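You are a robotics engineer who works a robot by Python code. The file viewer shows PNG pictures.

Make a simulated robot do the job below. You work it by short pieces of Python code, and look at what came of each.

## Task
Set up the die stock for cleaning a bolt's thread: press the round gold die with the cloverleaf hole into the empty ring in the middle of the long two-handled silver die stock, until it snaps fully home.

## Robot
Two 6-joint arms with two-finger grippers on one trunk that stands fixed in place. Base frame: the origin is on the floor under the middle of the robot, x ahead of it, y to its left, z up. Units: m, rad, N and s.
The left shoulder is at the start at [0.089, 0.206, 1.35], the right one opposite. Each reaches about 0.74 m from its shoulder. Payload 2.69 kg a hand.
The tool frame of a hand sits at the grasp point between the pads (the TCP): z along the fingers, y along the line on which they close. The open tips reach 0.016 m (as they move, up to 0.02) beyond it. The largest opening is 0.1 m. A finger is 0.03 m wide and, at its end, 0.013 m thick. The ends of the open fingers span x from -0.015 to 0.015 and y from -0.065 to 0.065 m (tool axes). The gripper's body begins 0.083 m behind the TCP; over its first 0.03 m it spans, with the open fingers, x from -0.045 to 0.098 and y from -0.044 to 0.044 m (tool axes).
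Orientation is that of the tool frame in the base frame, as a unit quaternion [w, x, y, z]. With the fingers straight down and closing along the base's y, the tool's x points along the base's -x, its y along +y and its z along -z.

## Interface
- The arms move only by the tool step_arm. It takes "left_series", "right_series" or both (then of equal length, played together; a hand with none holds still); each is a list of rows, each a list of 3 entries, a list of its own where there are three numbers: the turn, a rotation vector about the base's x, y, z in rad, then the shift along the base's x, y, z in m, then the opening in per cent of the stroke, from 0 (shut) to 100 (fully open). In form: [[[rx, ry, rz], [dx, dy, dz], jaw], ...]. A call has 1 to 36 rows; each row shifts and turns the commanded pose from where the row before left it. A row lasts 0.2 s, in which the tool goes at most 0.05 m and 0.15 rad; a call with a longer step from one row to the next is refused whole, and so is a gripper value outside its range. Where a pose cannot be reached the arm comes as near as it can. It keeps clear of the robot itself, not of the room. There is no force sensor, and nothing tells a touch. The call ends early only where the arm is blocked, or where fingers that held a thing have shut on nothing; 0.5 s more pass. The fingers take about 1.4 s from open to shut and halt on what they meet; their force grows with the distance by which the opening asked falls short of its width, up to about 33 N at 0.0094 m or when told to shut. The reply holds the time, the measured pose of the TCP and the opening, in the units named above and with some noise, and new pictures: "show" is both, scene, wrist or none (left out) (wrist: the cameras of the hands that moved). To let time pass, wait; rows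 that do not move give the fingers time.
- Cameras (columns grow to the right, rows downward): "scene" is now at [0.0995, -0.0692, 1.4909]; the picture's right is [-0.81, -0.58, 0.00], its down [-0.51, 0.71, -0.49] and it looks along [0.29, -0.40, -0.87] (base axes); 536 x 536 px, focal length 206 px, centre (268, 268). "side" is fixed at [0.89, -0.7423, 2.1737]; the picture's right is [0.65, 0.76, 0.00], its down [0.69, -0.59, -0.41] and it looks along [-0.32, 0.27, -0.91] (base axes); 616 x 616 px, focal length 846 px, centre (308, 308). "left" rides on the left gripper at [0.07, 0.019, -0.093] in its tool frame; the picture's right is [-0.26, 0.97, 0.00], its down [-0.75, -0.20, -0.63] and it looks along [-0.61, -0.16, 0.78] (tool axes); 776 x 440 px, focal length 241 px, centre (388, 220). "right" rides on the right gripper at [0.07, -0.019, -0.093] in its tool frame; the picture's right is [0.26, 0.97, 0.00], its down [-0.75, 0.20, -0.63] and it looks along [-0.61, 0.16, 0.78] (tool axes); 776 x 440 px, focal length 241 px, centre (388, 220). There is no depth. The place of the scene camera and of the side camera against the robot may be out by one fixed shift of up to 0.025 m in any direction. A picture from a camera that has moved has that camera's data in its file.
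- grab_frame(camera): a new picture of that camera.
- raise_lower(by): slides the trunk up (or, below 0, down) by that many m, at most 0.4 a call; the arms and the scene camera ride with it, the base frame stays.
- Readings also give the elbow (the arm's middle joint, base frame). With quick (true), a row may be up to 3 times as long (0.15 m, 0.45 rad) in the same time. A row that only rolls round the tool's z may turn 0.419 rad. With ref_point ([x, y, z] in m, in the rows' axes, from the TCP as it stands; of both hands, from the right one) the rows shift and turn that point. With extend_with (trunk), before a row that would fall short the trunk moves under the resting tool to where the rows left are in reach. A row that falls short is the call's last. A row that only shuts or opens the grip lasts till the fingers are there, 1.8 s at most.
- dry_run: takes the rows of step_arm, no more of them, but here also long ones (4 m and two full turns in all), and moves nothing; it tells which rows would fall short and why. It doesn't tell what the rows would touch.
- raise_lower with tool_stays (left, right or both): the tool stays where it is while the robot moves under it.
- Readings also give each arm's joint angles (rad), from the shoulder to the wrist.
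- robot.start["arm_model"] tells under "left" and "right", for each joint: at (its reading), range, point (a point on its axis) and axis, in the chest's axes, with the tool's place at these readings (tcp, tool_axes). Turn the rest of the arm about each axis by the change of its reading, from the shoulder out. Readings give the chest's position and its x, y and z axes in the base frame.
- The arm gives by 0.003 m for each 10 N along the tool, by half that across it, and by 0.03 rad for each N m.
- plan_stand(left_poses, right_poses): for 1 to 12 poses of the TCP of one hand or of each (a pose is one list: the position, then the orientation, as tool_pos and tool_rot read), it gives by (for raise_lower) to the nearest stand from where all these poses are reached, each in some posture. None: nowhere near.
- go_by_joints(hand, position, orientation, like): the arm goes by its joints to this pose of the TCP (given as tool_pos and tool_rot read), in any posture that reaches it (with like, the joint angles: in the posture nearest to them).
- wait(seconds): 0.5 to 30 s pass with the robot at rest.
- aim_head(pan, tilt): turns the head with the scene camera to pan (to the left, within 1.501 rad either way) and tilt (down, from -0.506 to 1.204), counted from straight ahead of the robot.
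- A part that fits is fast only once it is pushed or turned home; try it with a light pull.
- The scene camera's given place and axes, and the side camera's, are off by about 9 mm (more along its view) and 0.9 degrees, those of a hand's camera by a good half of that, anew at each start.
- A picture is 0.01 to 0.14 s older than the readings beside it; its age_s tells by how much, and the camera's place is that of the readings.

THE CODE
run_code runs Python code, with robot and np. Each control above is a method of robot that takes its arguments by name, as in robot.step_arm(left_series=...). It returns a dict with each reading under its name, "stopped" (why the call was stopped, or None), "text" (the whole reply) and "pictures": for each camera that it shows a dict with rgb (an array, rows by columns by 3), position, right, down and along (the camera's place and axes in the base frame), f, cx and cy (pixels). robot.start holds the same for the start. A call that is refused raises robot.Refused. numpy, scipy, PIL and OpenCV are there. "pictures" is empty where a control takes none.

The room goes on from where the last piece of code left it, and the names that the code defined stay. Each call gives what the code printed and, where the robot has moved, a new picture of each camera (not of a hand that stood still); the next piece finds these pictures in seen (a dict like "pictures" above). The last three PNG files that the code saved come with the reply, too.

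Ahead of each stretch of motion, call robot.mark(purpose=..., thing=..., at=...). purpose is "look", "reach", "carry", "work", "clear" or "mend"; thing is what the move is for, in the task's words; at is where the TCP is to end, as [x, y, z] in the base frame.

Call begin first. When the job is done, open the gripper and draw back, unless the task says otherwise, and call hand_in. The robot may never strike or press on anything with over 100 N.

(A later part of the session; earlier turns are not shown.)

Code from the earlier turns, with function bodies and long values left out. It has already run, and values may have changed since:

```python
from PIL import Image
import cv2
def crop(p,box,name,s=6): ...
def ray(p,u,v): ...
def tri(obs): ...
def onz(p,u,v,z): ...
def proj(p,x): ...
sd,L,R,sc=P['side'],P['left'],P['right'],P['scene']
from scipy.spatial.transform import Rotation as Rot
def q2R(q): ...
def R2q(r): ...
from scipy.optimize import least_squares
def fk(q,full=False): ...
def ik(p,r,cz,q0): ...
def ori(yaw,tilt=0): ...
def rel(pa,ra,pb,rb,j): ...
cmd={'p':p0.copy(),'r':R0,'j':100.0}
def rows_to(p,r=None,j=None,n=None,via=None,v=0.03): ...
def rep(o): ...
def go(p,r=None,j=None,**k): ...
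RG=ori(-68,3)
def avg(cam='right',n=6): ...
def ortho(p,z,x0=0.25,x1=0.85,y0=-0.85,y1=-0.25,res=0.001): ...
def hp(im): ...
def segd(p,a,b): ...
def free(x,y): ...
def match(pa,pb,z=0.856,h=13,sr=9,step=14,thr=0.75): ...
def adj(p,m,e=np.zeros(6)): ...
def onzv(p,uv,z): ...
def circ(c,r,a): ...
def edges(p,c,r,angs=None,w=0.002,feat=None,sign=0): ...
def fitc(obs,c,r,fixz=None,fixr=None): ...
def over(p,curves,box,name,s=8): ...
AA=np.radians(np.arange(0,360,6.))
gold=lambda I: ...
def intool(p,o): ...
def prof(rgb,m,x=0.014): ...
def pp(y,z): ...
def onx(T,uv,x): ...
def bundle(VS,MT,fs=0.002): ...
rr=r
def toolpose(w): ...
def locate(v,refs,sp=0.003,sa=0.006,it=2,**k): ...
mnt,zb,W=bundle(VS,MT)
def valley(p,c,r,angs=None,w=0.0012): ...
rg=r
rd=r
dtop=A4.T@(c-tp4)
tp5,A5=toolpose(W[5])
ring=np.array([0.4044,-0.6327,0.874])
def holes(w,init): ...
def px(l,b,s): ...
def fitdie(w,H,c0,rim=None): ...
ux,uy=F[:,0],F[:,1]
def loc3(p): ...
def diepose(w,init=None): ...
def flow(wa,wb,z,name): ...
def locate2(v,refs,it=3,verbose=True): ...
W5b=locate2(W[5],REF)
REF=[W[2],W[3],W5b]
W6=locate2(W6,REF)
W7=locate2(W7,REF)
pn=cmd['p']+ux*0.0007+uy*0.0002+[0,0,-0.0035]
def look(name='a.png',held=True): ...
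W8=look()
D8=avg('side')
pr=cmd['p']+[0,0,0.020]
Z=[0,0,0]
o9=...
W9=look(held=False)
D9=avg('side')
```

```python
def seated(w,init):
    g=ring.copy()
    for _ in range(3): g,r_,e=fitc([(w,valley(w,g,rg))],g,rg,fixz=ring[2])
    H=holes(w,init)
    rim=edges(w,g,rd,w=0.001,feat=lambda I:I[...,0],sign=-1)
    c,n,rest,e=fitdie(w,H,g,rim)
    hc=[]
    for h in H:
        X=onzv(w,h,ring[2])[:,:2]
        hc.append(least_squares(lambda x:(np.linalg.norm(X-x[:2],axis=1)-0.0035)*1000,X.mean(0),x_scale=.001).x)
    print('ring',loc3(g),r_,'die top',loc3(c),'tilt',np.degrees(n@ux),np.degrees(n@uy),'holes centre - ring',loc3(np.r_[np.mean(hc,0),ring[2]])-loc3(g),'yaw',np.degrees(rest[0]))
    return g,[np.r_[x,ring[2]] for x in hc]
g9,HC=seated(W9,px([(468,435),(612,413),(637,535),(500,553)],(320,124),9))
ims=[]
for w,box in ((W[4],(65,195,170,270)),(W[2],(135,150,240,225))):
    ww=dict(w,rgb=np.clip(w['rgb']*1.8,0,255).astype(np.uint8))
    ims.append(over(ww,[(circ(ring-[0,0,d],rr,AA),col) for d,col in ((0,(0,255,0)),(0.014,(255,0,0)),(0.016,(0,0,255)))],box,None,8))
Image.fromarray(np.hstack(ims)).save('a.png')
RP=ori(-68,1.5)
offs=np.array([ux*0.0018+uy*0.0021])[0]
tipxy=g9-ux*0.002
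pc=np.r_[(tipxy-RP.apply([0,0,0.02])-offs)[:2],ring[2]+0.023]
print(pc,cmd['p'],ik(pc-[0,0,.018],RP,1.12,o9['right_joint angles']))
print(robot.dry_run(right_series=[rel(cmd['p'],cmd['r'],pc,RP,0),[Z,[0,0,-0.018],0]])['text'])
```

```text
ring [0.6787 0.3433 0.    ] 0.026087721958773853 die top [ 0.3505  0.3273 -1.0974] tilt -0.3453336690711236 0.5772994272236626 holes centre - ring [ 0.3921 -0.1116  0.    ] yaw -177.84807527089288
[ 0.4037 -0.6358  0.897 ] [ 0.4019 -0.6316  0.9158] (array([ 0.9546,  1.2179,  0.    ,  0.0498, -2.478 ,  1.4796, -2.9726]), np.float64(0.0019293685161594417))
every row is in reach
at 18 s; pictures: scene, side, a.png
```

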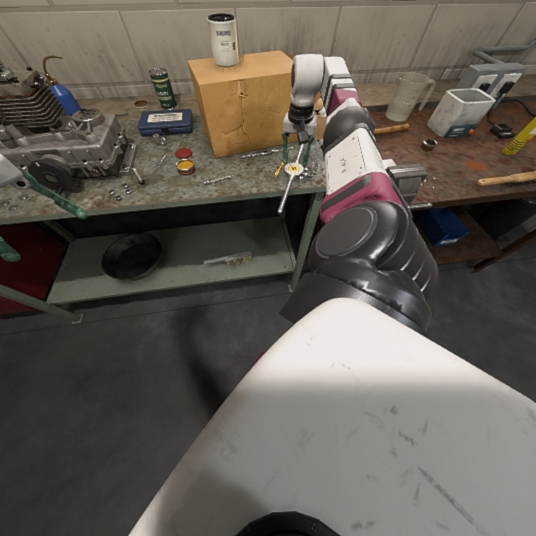

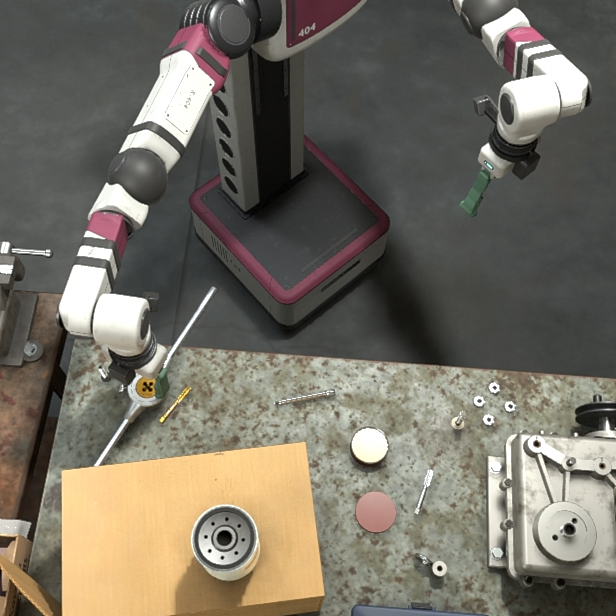

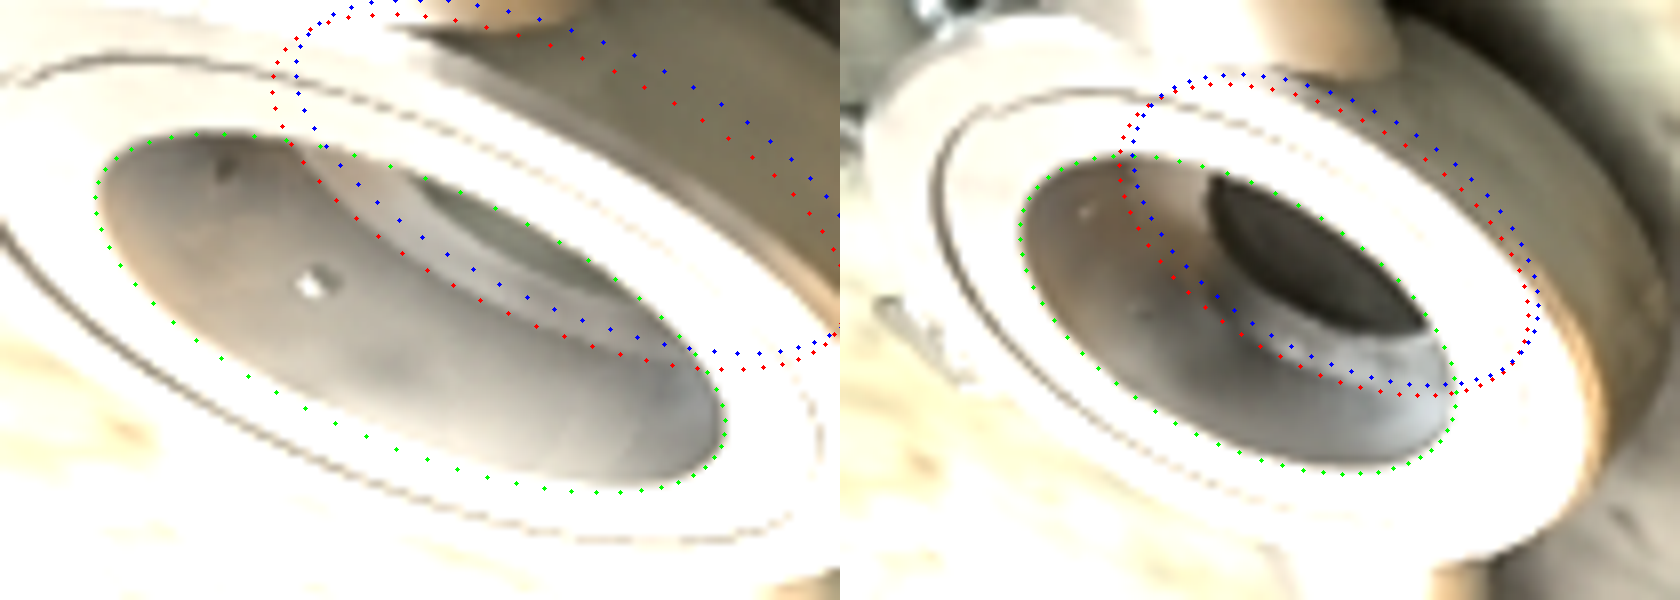

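```python
pc=np.r_[(g9-RG.apply([0,0,0.02])-offs)[:2],ring[2]+0.0212]
pp_=pc-[0,0,0.014]
print(ik(pp_,RG,1.12,o9['right_joint angles']))
r1,(pa,_,_)=rows_to(pc+[0,0,0.002],n=6)
rows=[[a,b,0] for a,b,_ in r1]+[[Z,[0,0,-d],0] for d in (0.002,0.003,0.003,0.003,0.002,0.002,0.001)]+[[Z,Z,0]]
d=robot.dry_run(right_series=rows)['text'];print(d)
if 'every row' in d:
    robot.mark(purpose='work',thing='press the round gold die home in the die stock',at=list(map(float,pc)))
    o10=robot.step_arm(right_series=rows,show='wrist');cmd.update(p=pp_,j=0);rep(o10);print(o10['text'])
    W10=look(held=False)
    D10=avg('side');crop(D10,(110,355,190,425),'b.png',12)
```

```text
(array([ 0.7794,  1.2299,  0.    ,  0.312 , -2.3495,  1.5654, -2.8584]), np.float64(8.508443751038075e-11))
every row is in reach
stopped None t 21.3 pos [0.4029, -0.6317, 0.8948] cmd [ 0.4028 -0.6334  0.8812] rot err [-0.0077 -0.01    0.0021] open 0.0 q [0.784, 1.241, 0.0, 0.339, -2.347, 1.587, -2.847] chest [-0.0021, 0.0033, 1.1199]
clock: 21.3
left_tool_pos: [0.5454, -0.0206, 1.0343]
left_tool_rot: [0.001, 0.0, 1.0, -0.002]
left_opening: 0.1001
left_joint angles: [1.676, 0.021, 0.0, 0.403, -2.796, 1.965, -2.712]
left_elbow: [0.3625, 0.1163, 1.1681]
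right_tool_pos: [0.4029, -0.6317, 0.8948]
right_tool_rot: [0.028, 0.558, 0.829, -0.015]
right_opening: 0.0
right_joint angles: [0.784, 1.241, 0.0, 0.339, -2.347, 1.587, -2.847]
right_elbow: [0.221, -0.4626, 1.099]
right joints allow a turn about the tool's z of: [5.76, -0.175]
trunk travel left (down, up): [-0.678, 0.262]
chest position: [-0.0021, 0.0033, 1.1199]
chest axes: [[1.0, -0.0003, 0.002], [0.0003, 1.0, -0.0028], [-0.002, 0.0028, 1.0]]
head pan, tilt: [-0.951, 1.056]
n 486 last e [ 0.0012 -0.0015 -0.0006  0.0102 -0.0003  0.004 ] med px 0.03572110305999132
tcp [ 2.1013  0.7587 19.4566] cmd [-0.0746 -1.7567  7.2   ] rot [-0.008  -0.0085  0.0006]
box 318 141
sd pos [0. 0. 0.] along [0. 0. 0.]
at 21 s; pictures: scene, right, side, a.png, b.png
```

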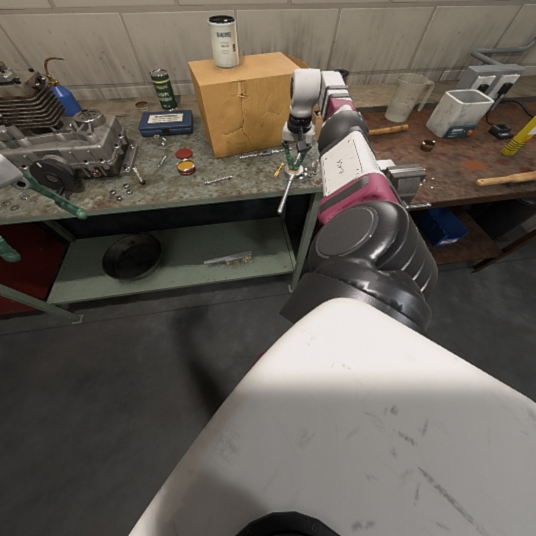

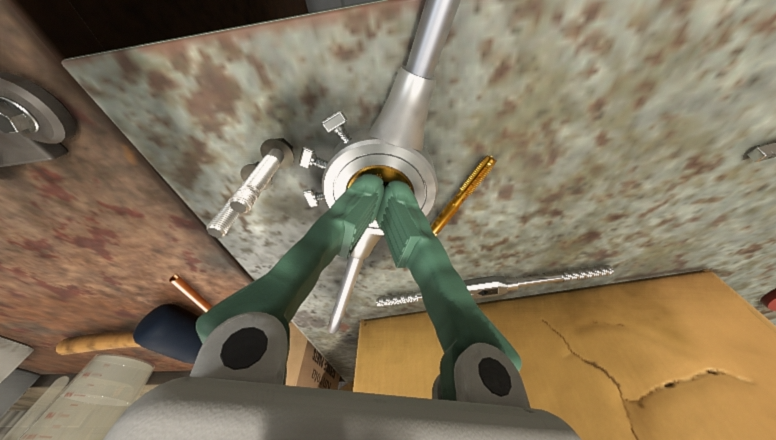

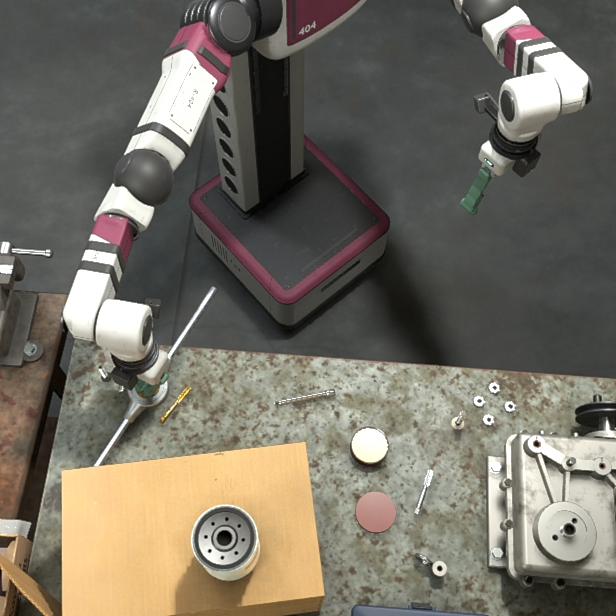

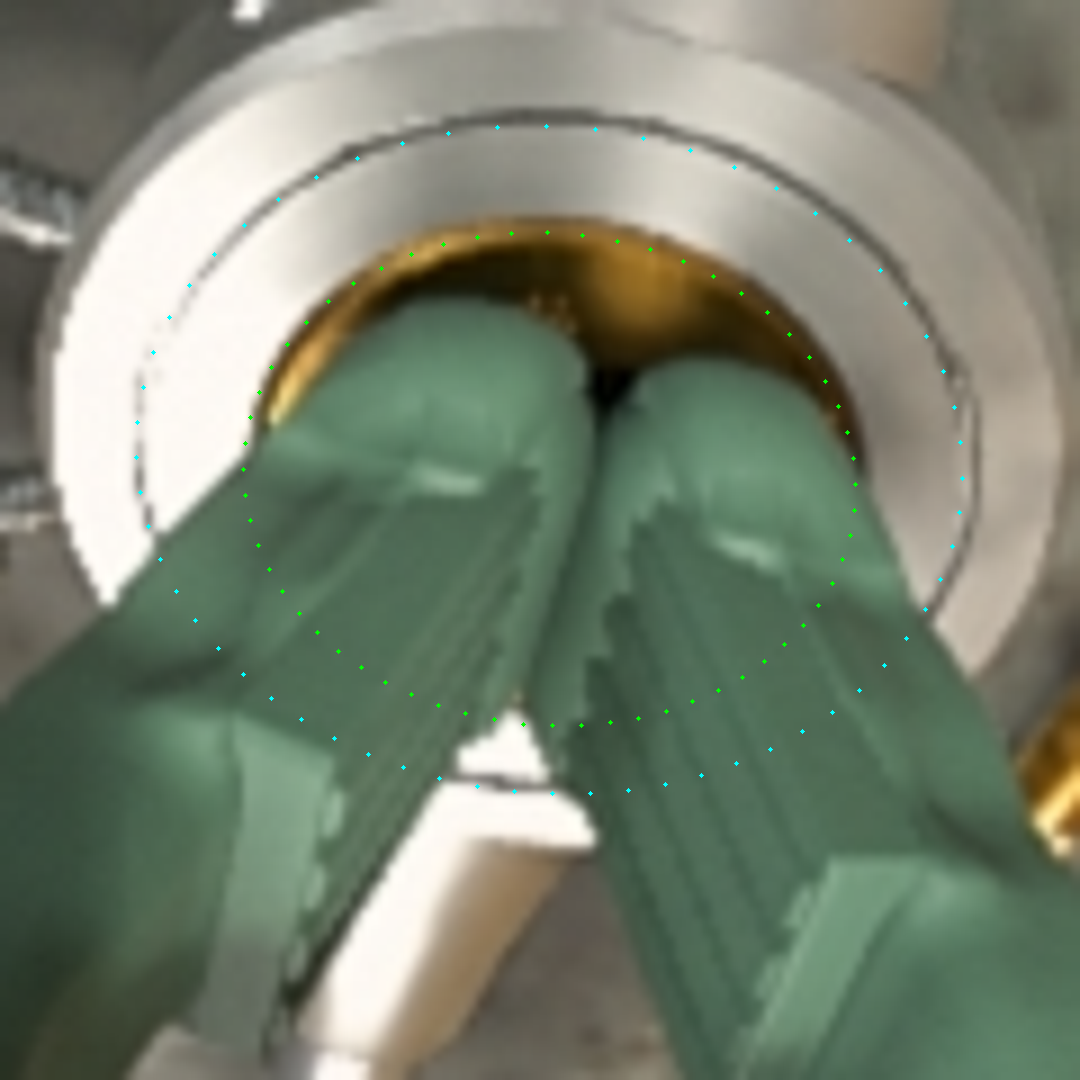

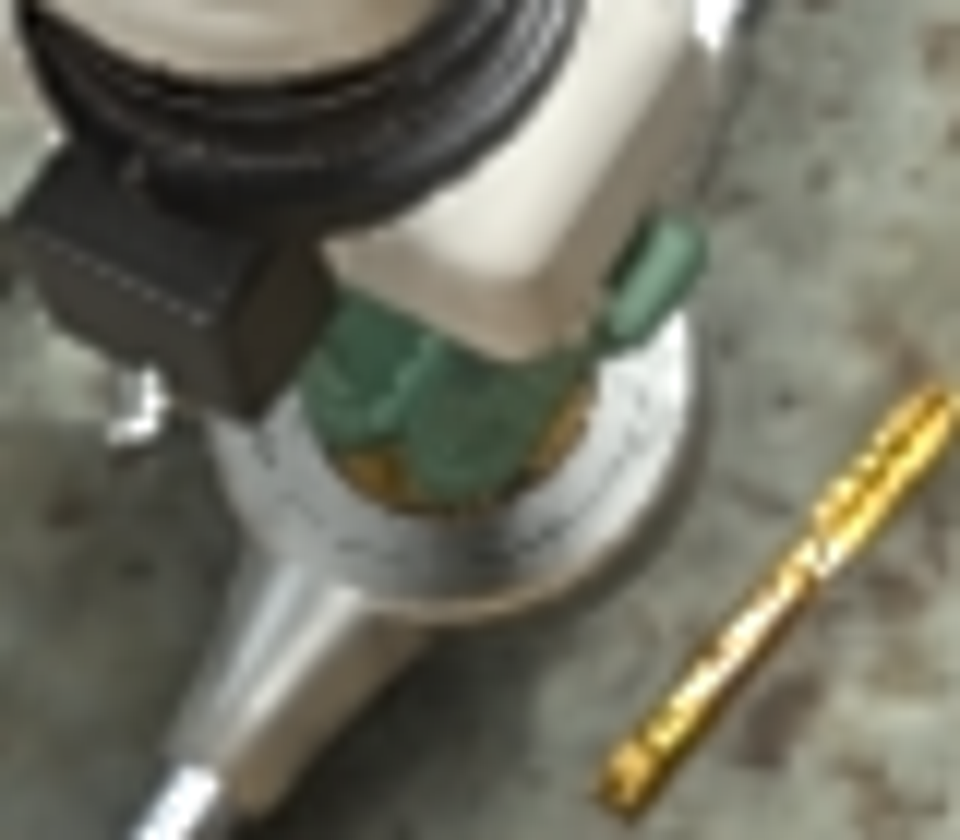

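```python
robot.mark(purpose='work',thing='press the round gold die home in the die stock',at=list(map(float,pc)))
o11=robot.step_arm(right_series=[[Z,[0,0,-0.002],0],[Z,[0,0,-0.002],0]],show='wrist');cmd['p']=cmd['p']-[0,0,0.004];rep(o11)
W11=look(name=None,held=False)
if o11['stopped'] is not None: cmd['p']=np.array(o11['right_tool_pos'])
pe=np.r_[(pc+ux*0.05)[:2],1.0]
rows,_=rows_to(pe,via=[cmd['p']+[0,0,0.04],cmd['p']+[0,0,0.10]],n=10)
zs=cmd['p'][2]+np.cumsum([r_[1][2] for r_ in rows])
for r_,z in zip(rows,zs): r_[2]=float(np.interp(z,[0.905,0.945,0.99],[0,45,100]))
d=robot.dry_run(right_series=rows)['text'];print(d)
robot.mark(purpose='clear',thing='die stock with the die pressed in',at=list(map(float,pe)))
o12=robot.step_arm(right_series=rows,show='wrist');cmd.update(p=pe,j=100);rep(o12)
W12=look(held=False)
D12=avg('side')
b=(80,270,280,480)
Image.fromarray(np.hstack([np.array(Image.fromarray(p['rgb']).crop(b).resize((800,840),Image.BICUBIC)) for p in (sd,D12)])).save('b.png')
```

```text
stopped None t 22.0 pos [0.4029, -0.6317, 0.8948] cmd [ 0.4028 -0.6334  0.8772] rot err [-0.0116 -0.0122  0.0021] open 0.0 q [0.785, 1.239, 0.0, 0.333, -2.349, 1.58, -2.85] chest [-0.0025, 0.0035, 1.1209]
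n 486 last e [ 0.001   0.0014  0.0004 -0.0104  0.0059 -0.0035] med px 0.03374040764931863
tcp [ 2.1937  0.7237 19.4381] cmd [-0.0746 -1.7567  3.2   ] rot [-0.0111 -0.0113  0.0006]
box 318 141
every row is in reach
stopped None t 24.4 pos [0.3844, -0.5849, 1.0001] cmd [ 0.3841 -0.5871  1.    ] rot err [ 0.0007 -0.0011  0.0031] open 0.1 q [0.637, 1.436, 0.0, 0.873, -2.061, 1.937, -2.527] chest [0.0003, -0.0004, 1.1205]
n 535 last e [-0.0003 -0.0002 -0.0004 -0.0003 -0.001   0.0008] med px 0.02876790739962587
tcp [ 52.5598   1.1827 125.273 ] cmd [ 49.9254  -1.7567 126.    ] rot [ 0.0001 -0.0032  0.0009]
box 311 118
sd pos [0. 0. 0.] along [0. 0. 0.]
at 24 s; pictures: scene, right, left, side, a.png, b.png
```

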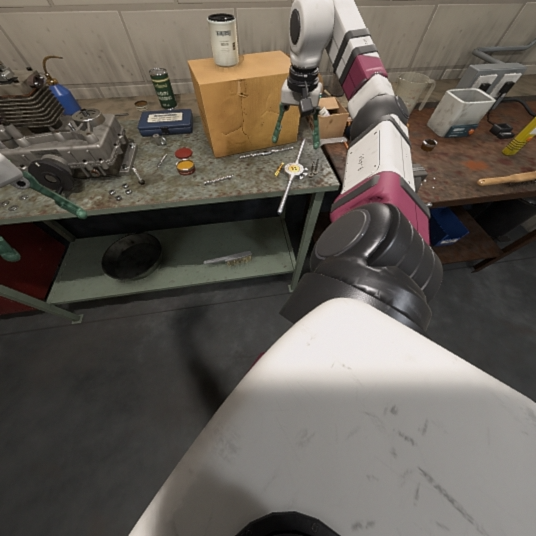

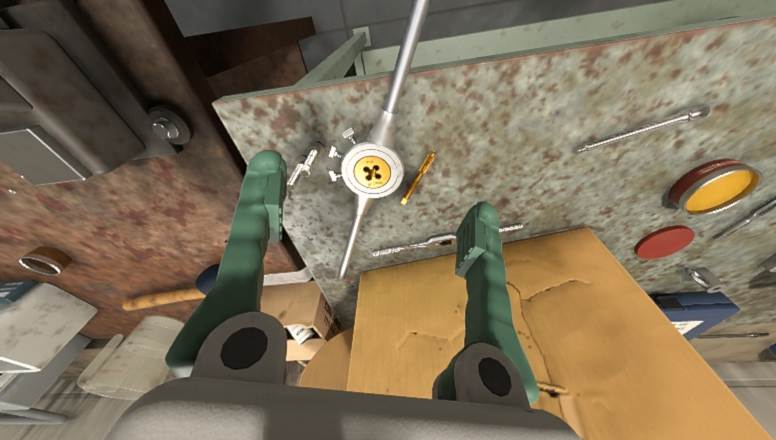

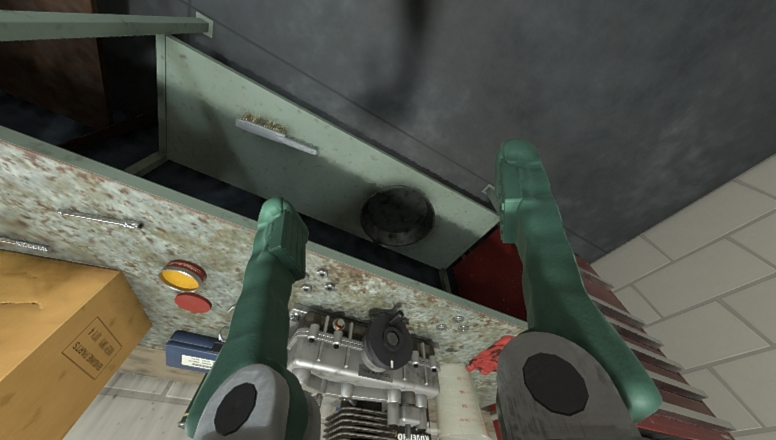

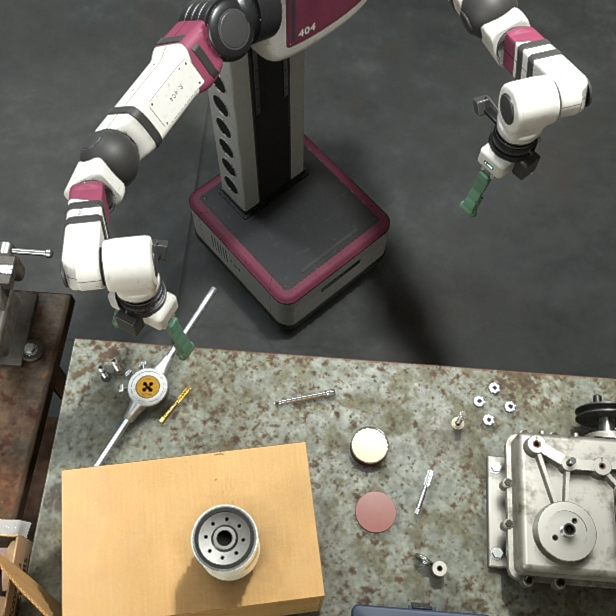

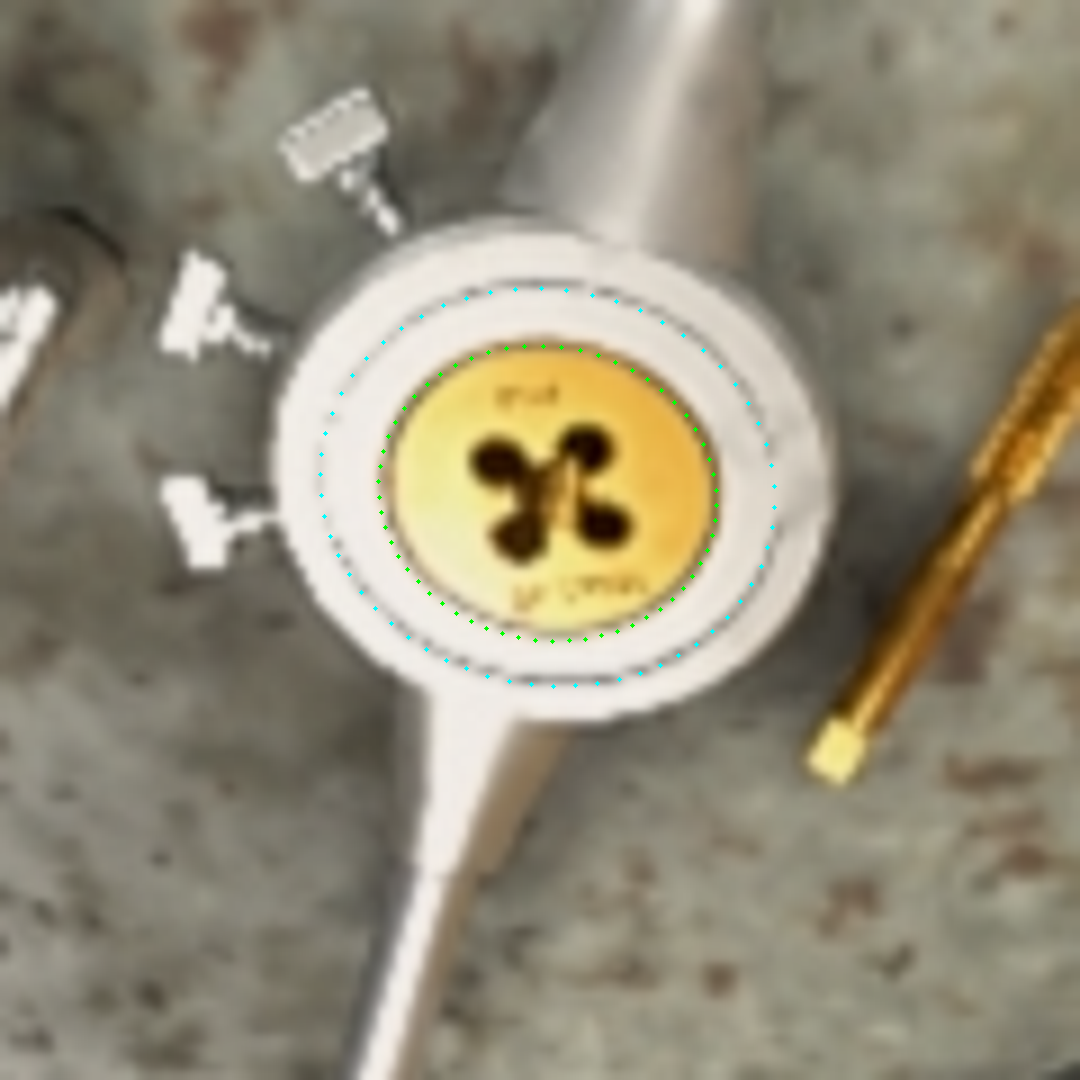

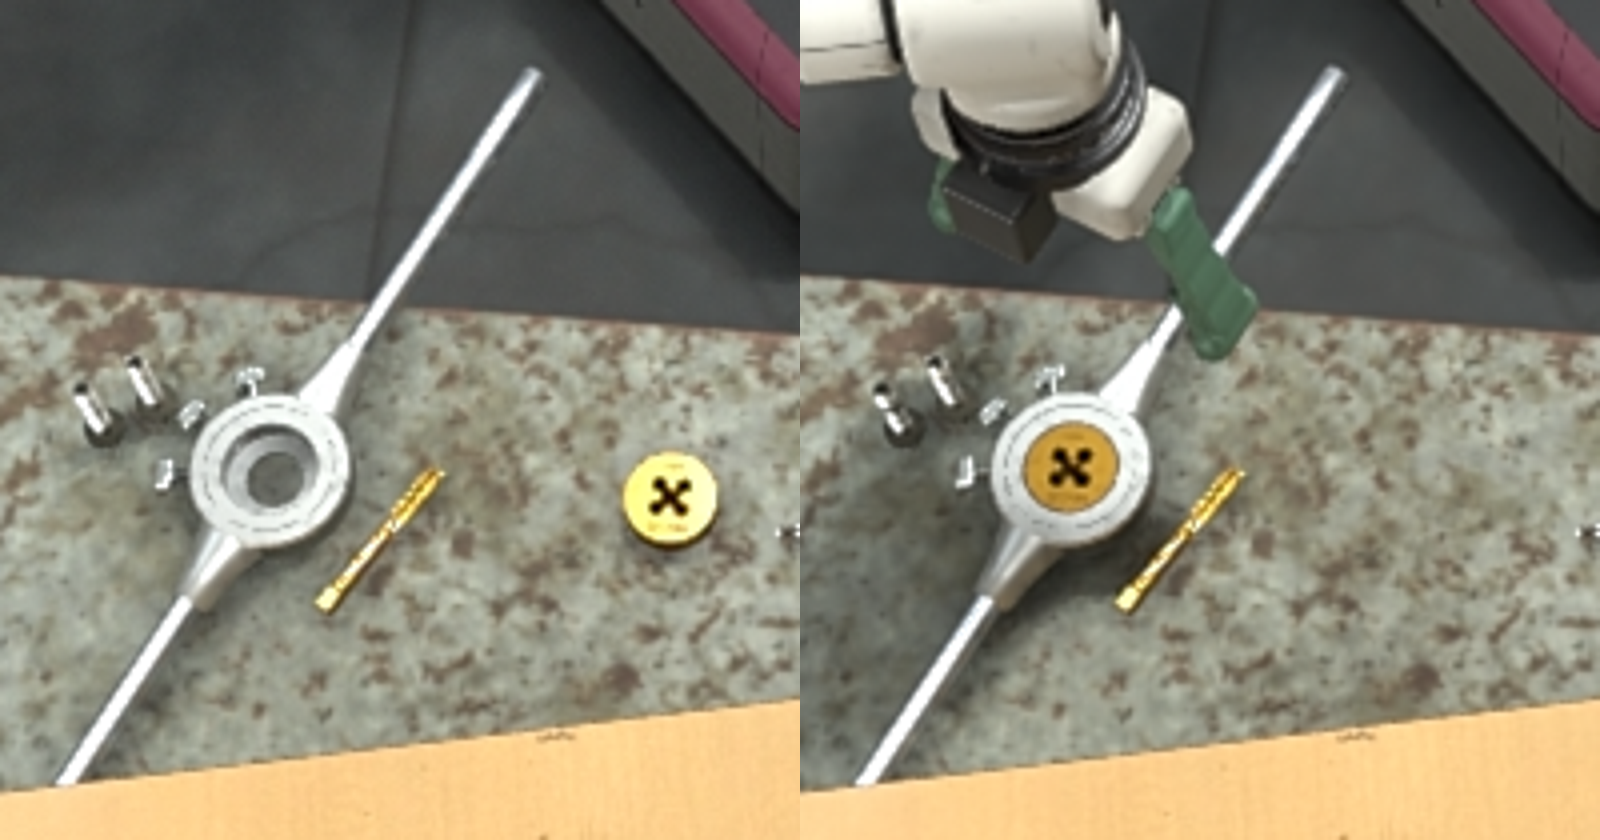

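Request:
hand_in()

```text
Handed in.
```

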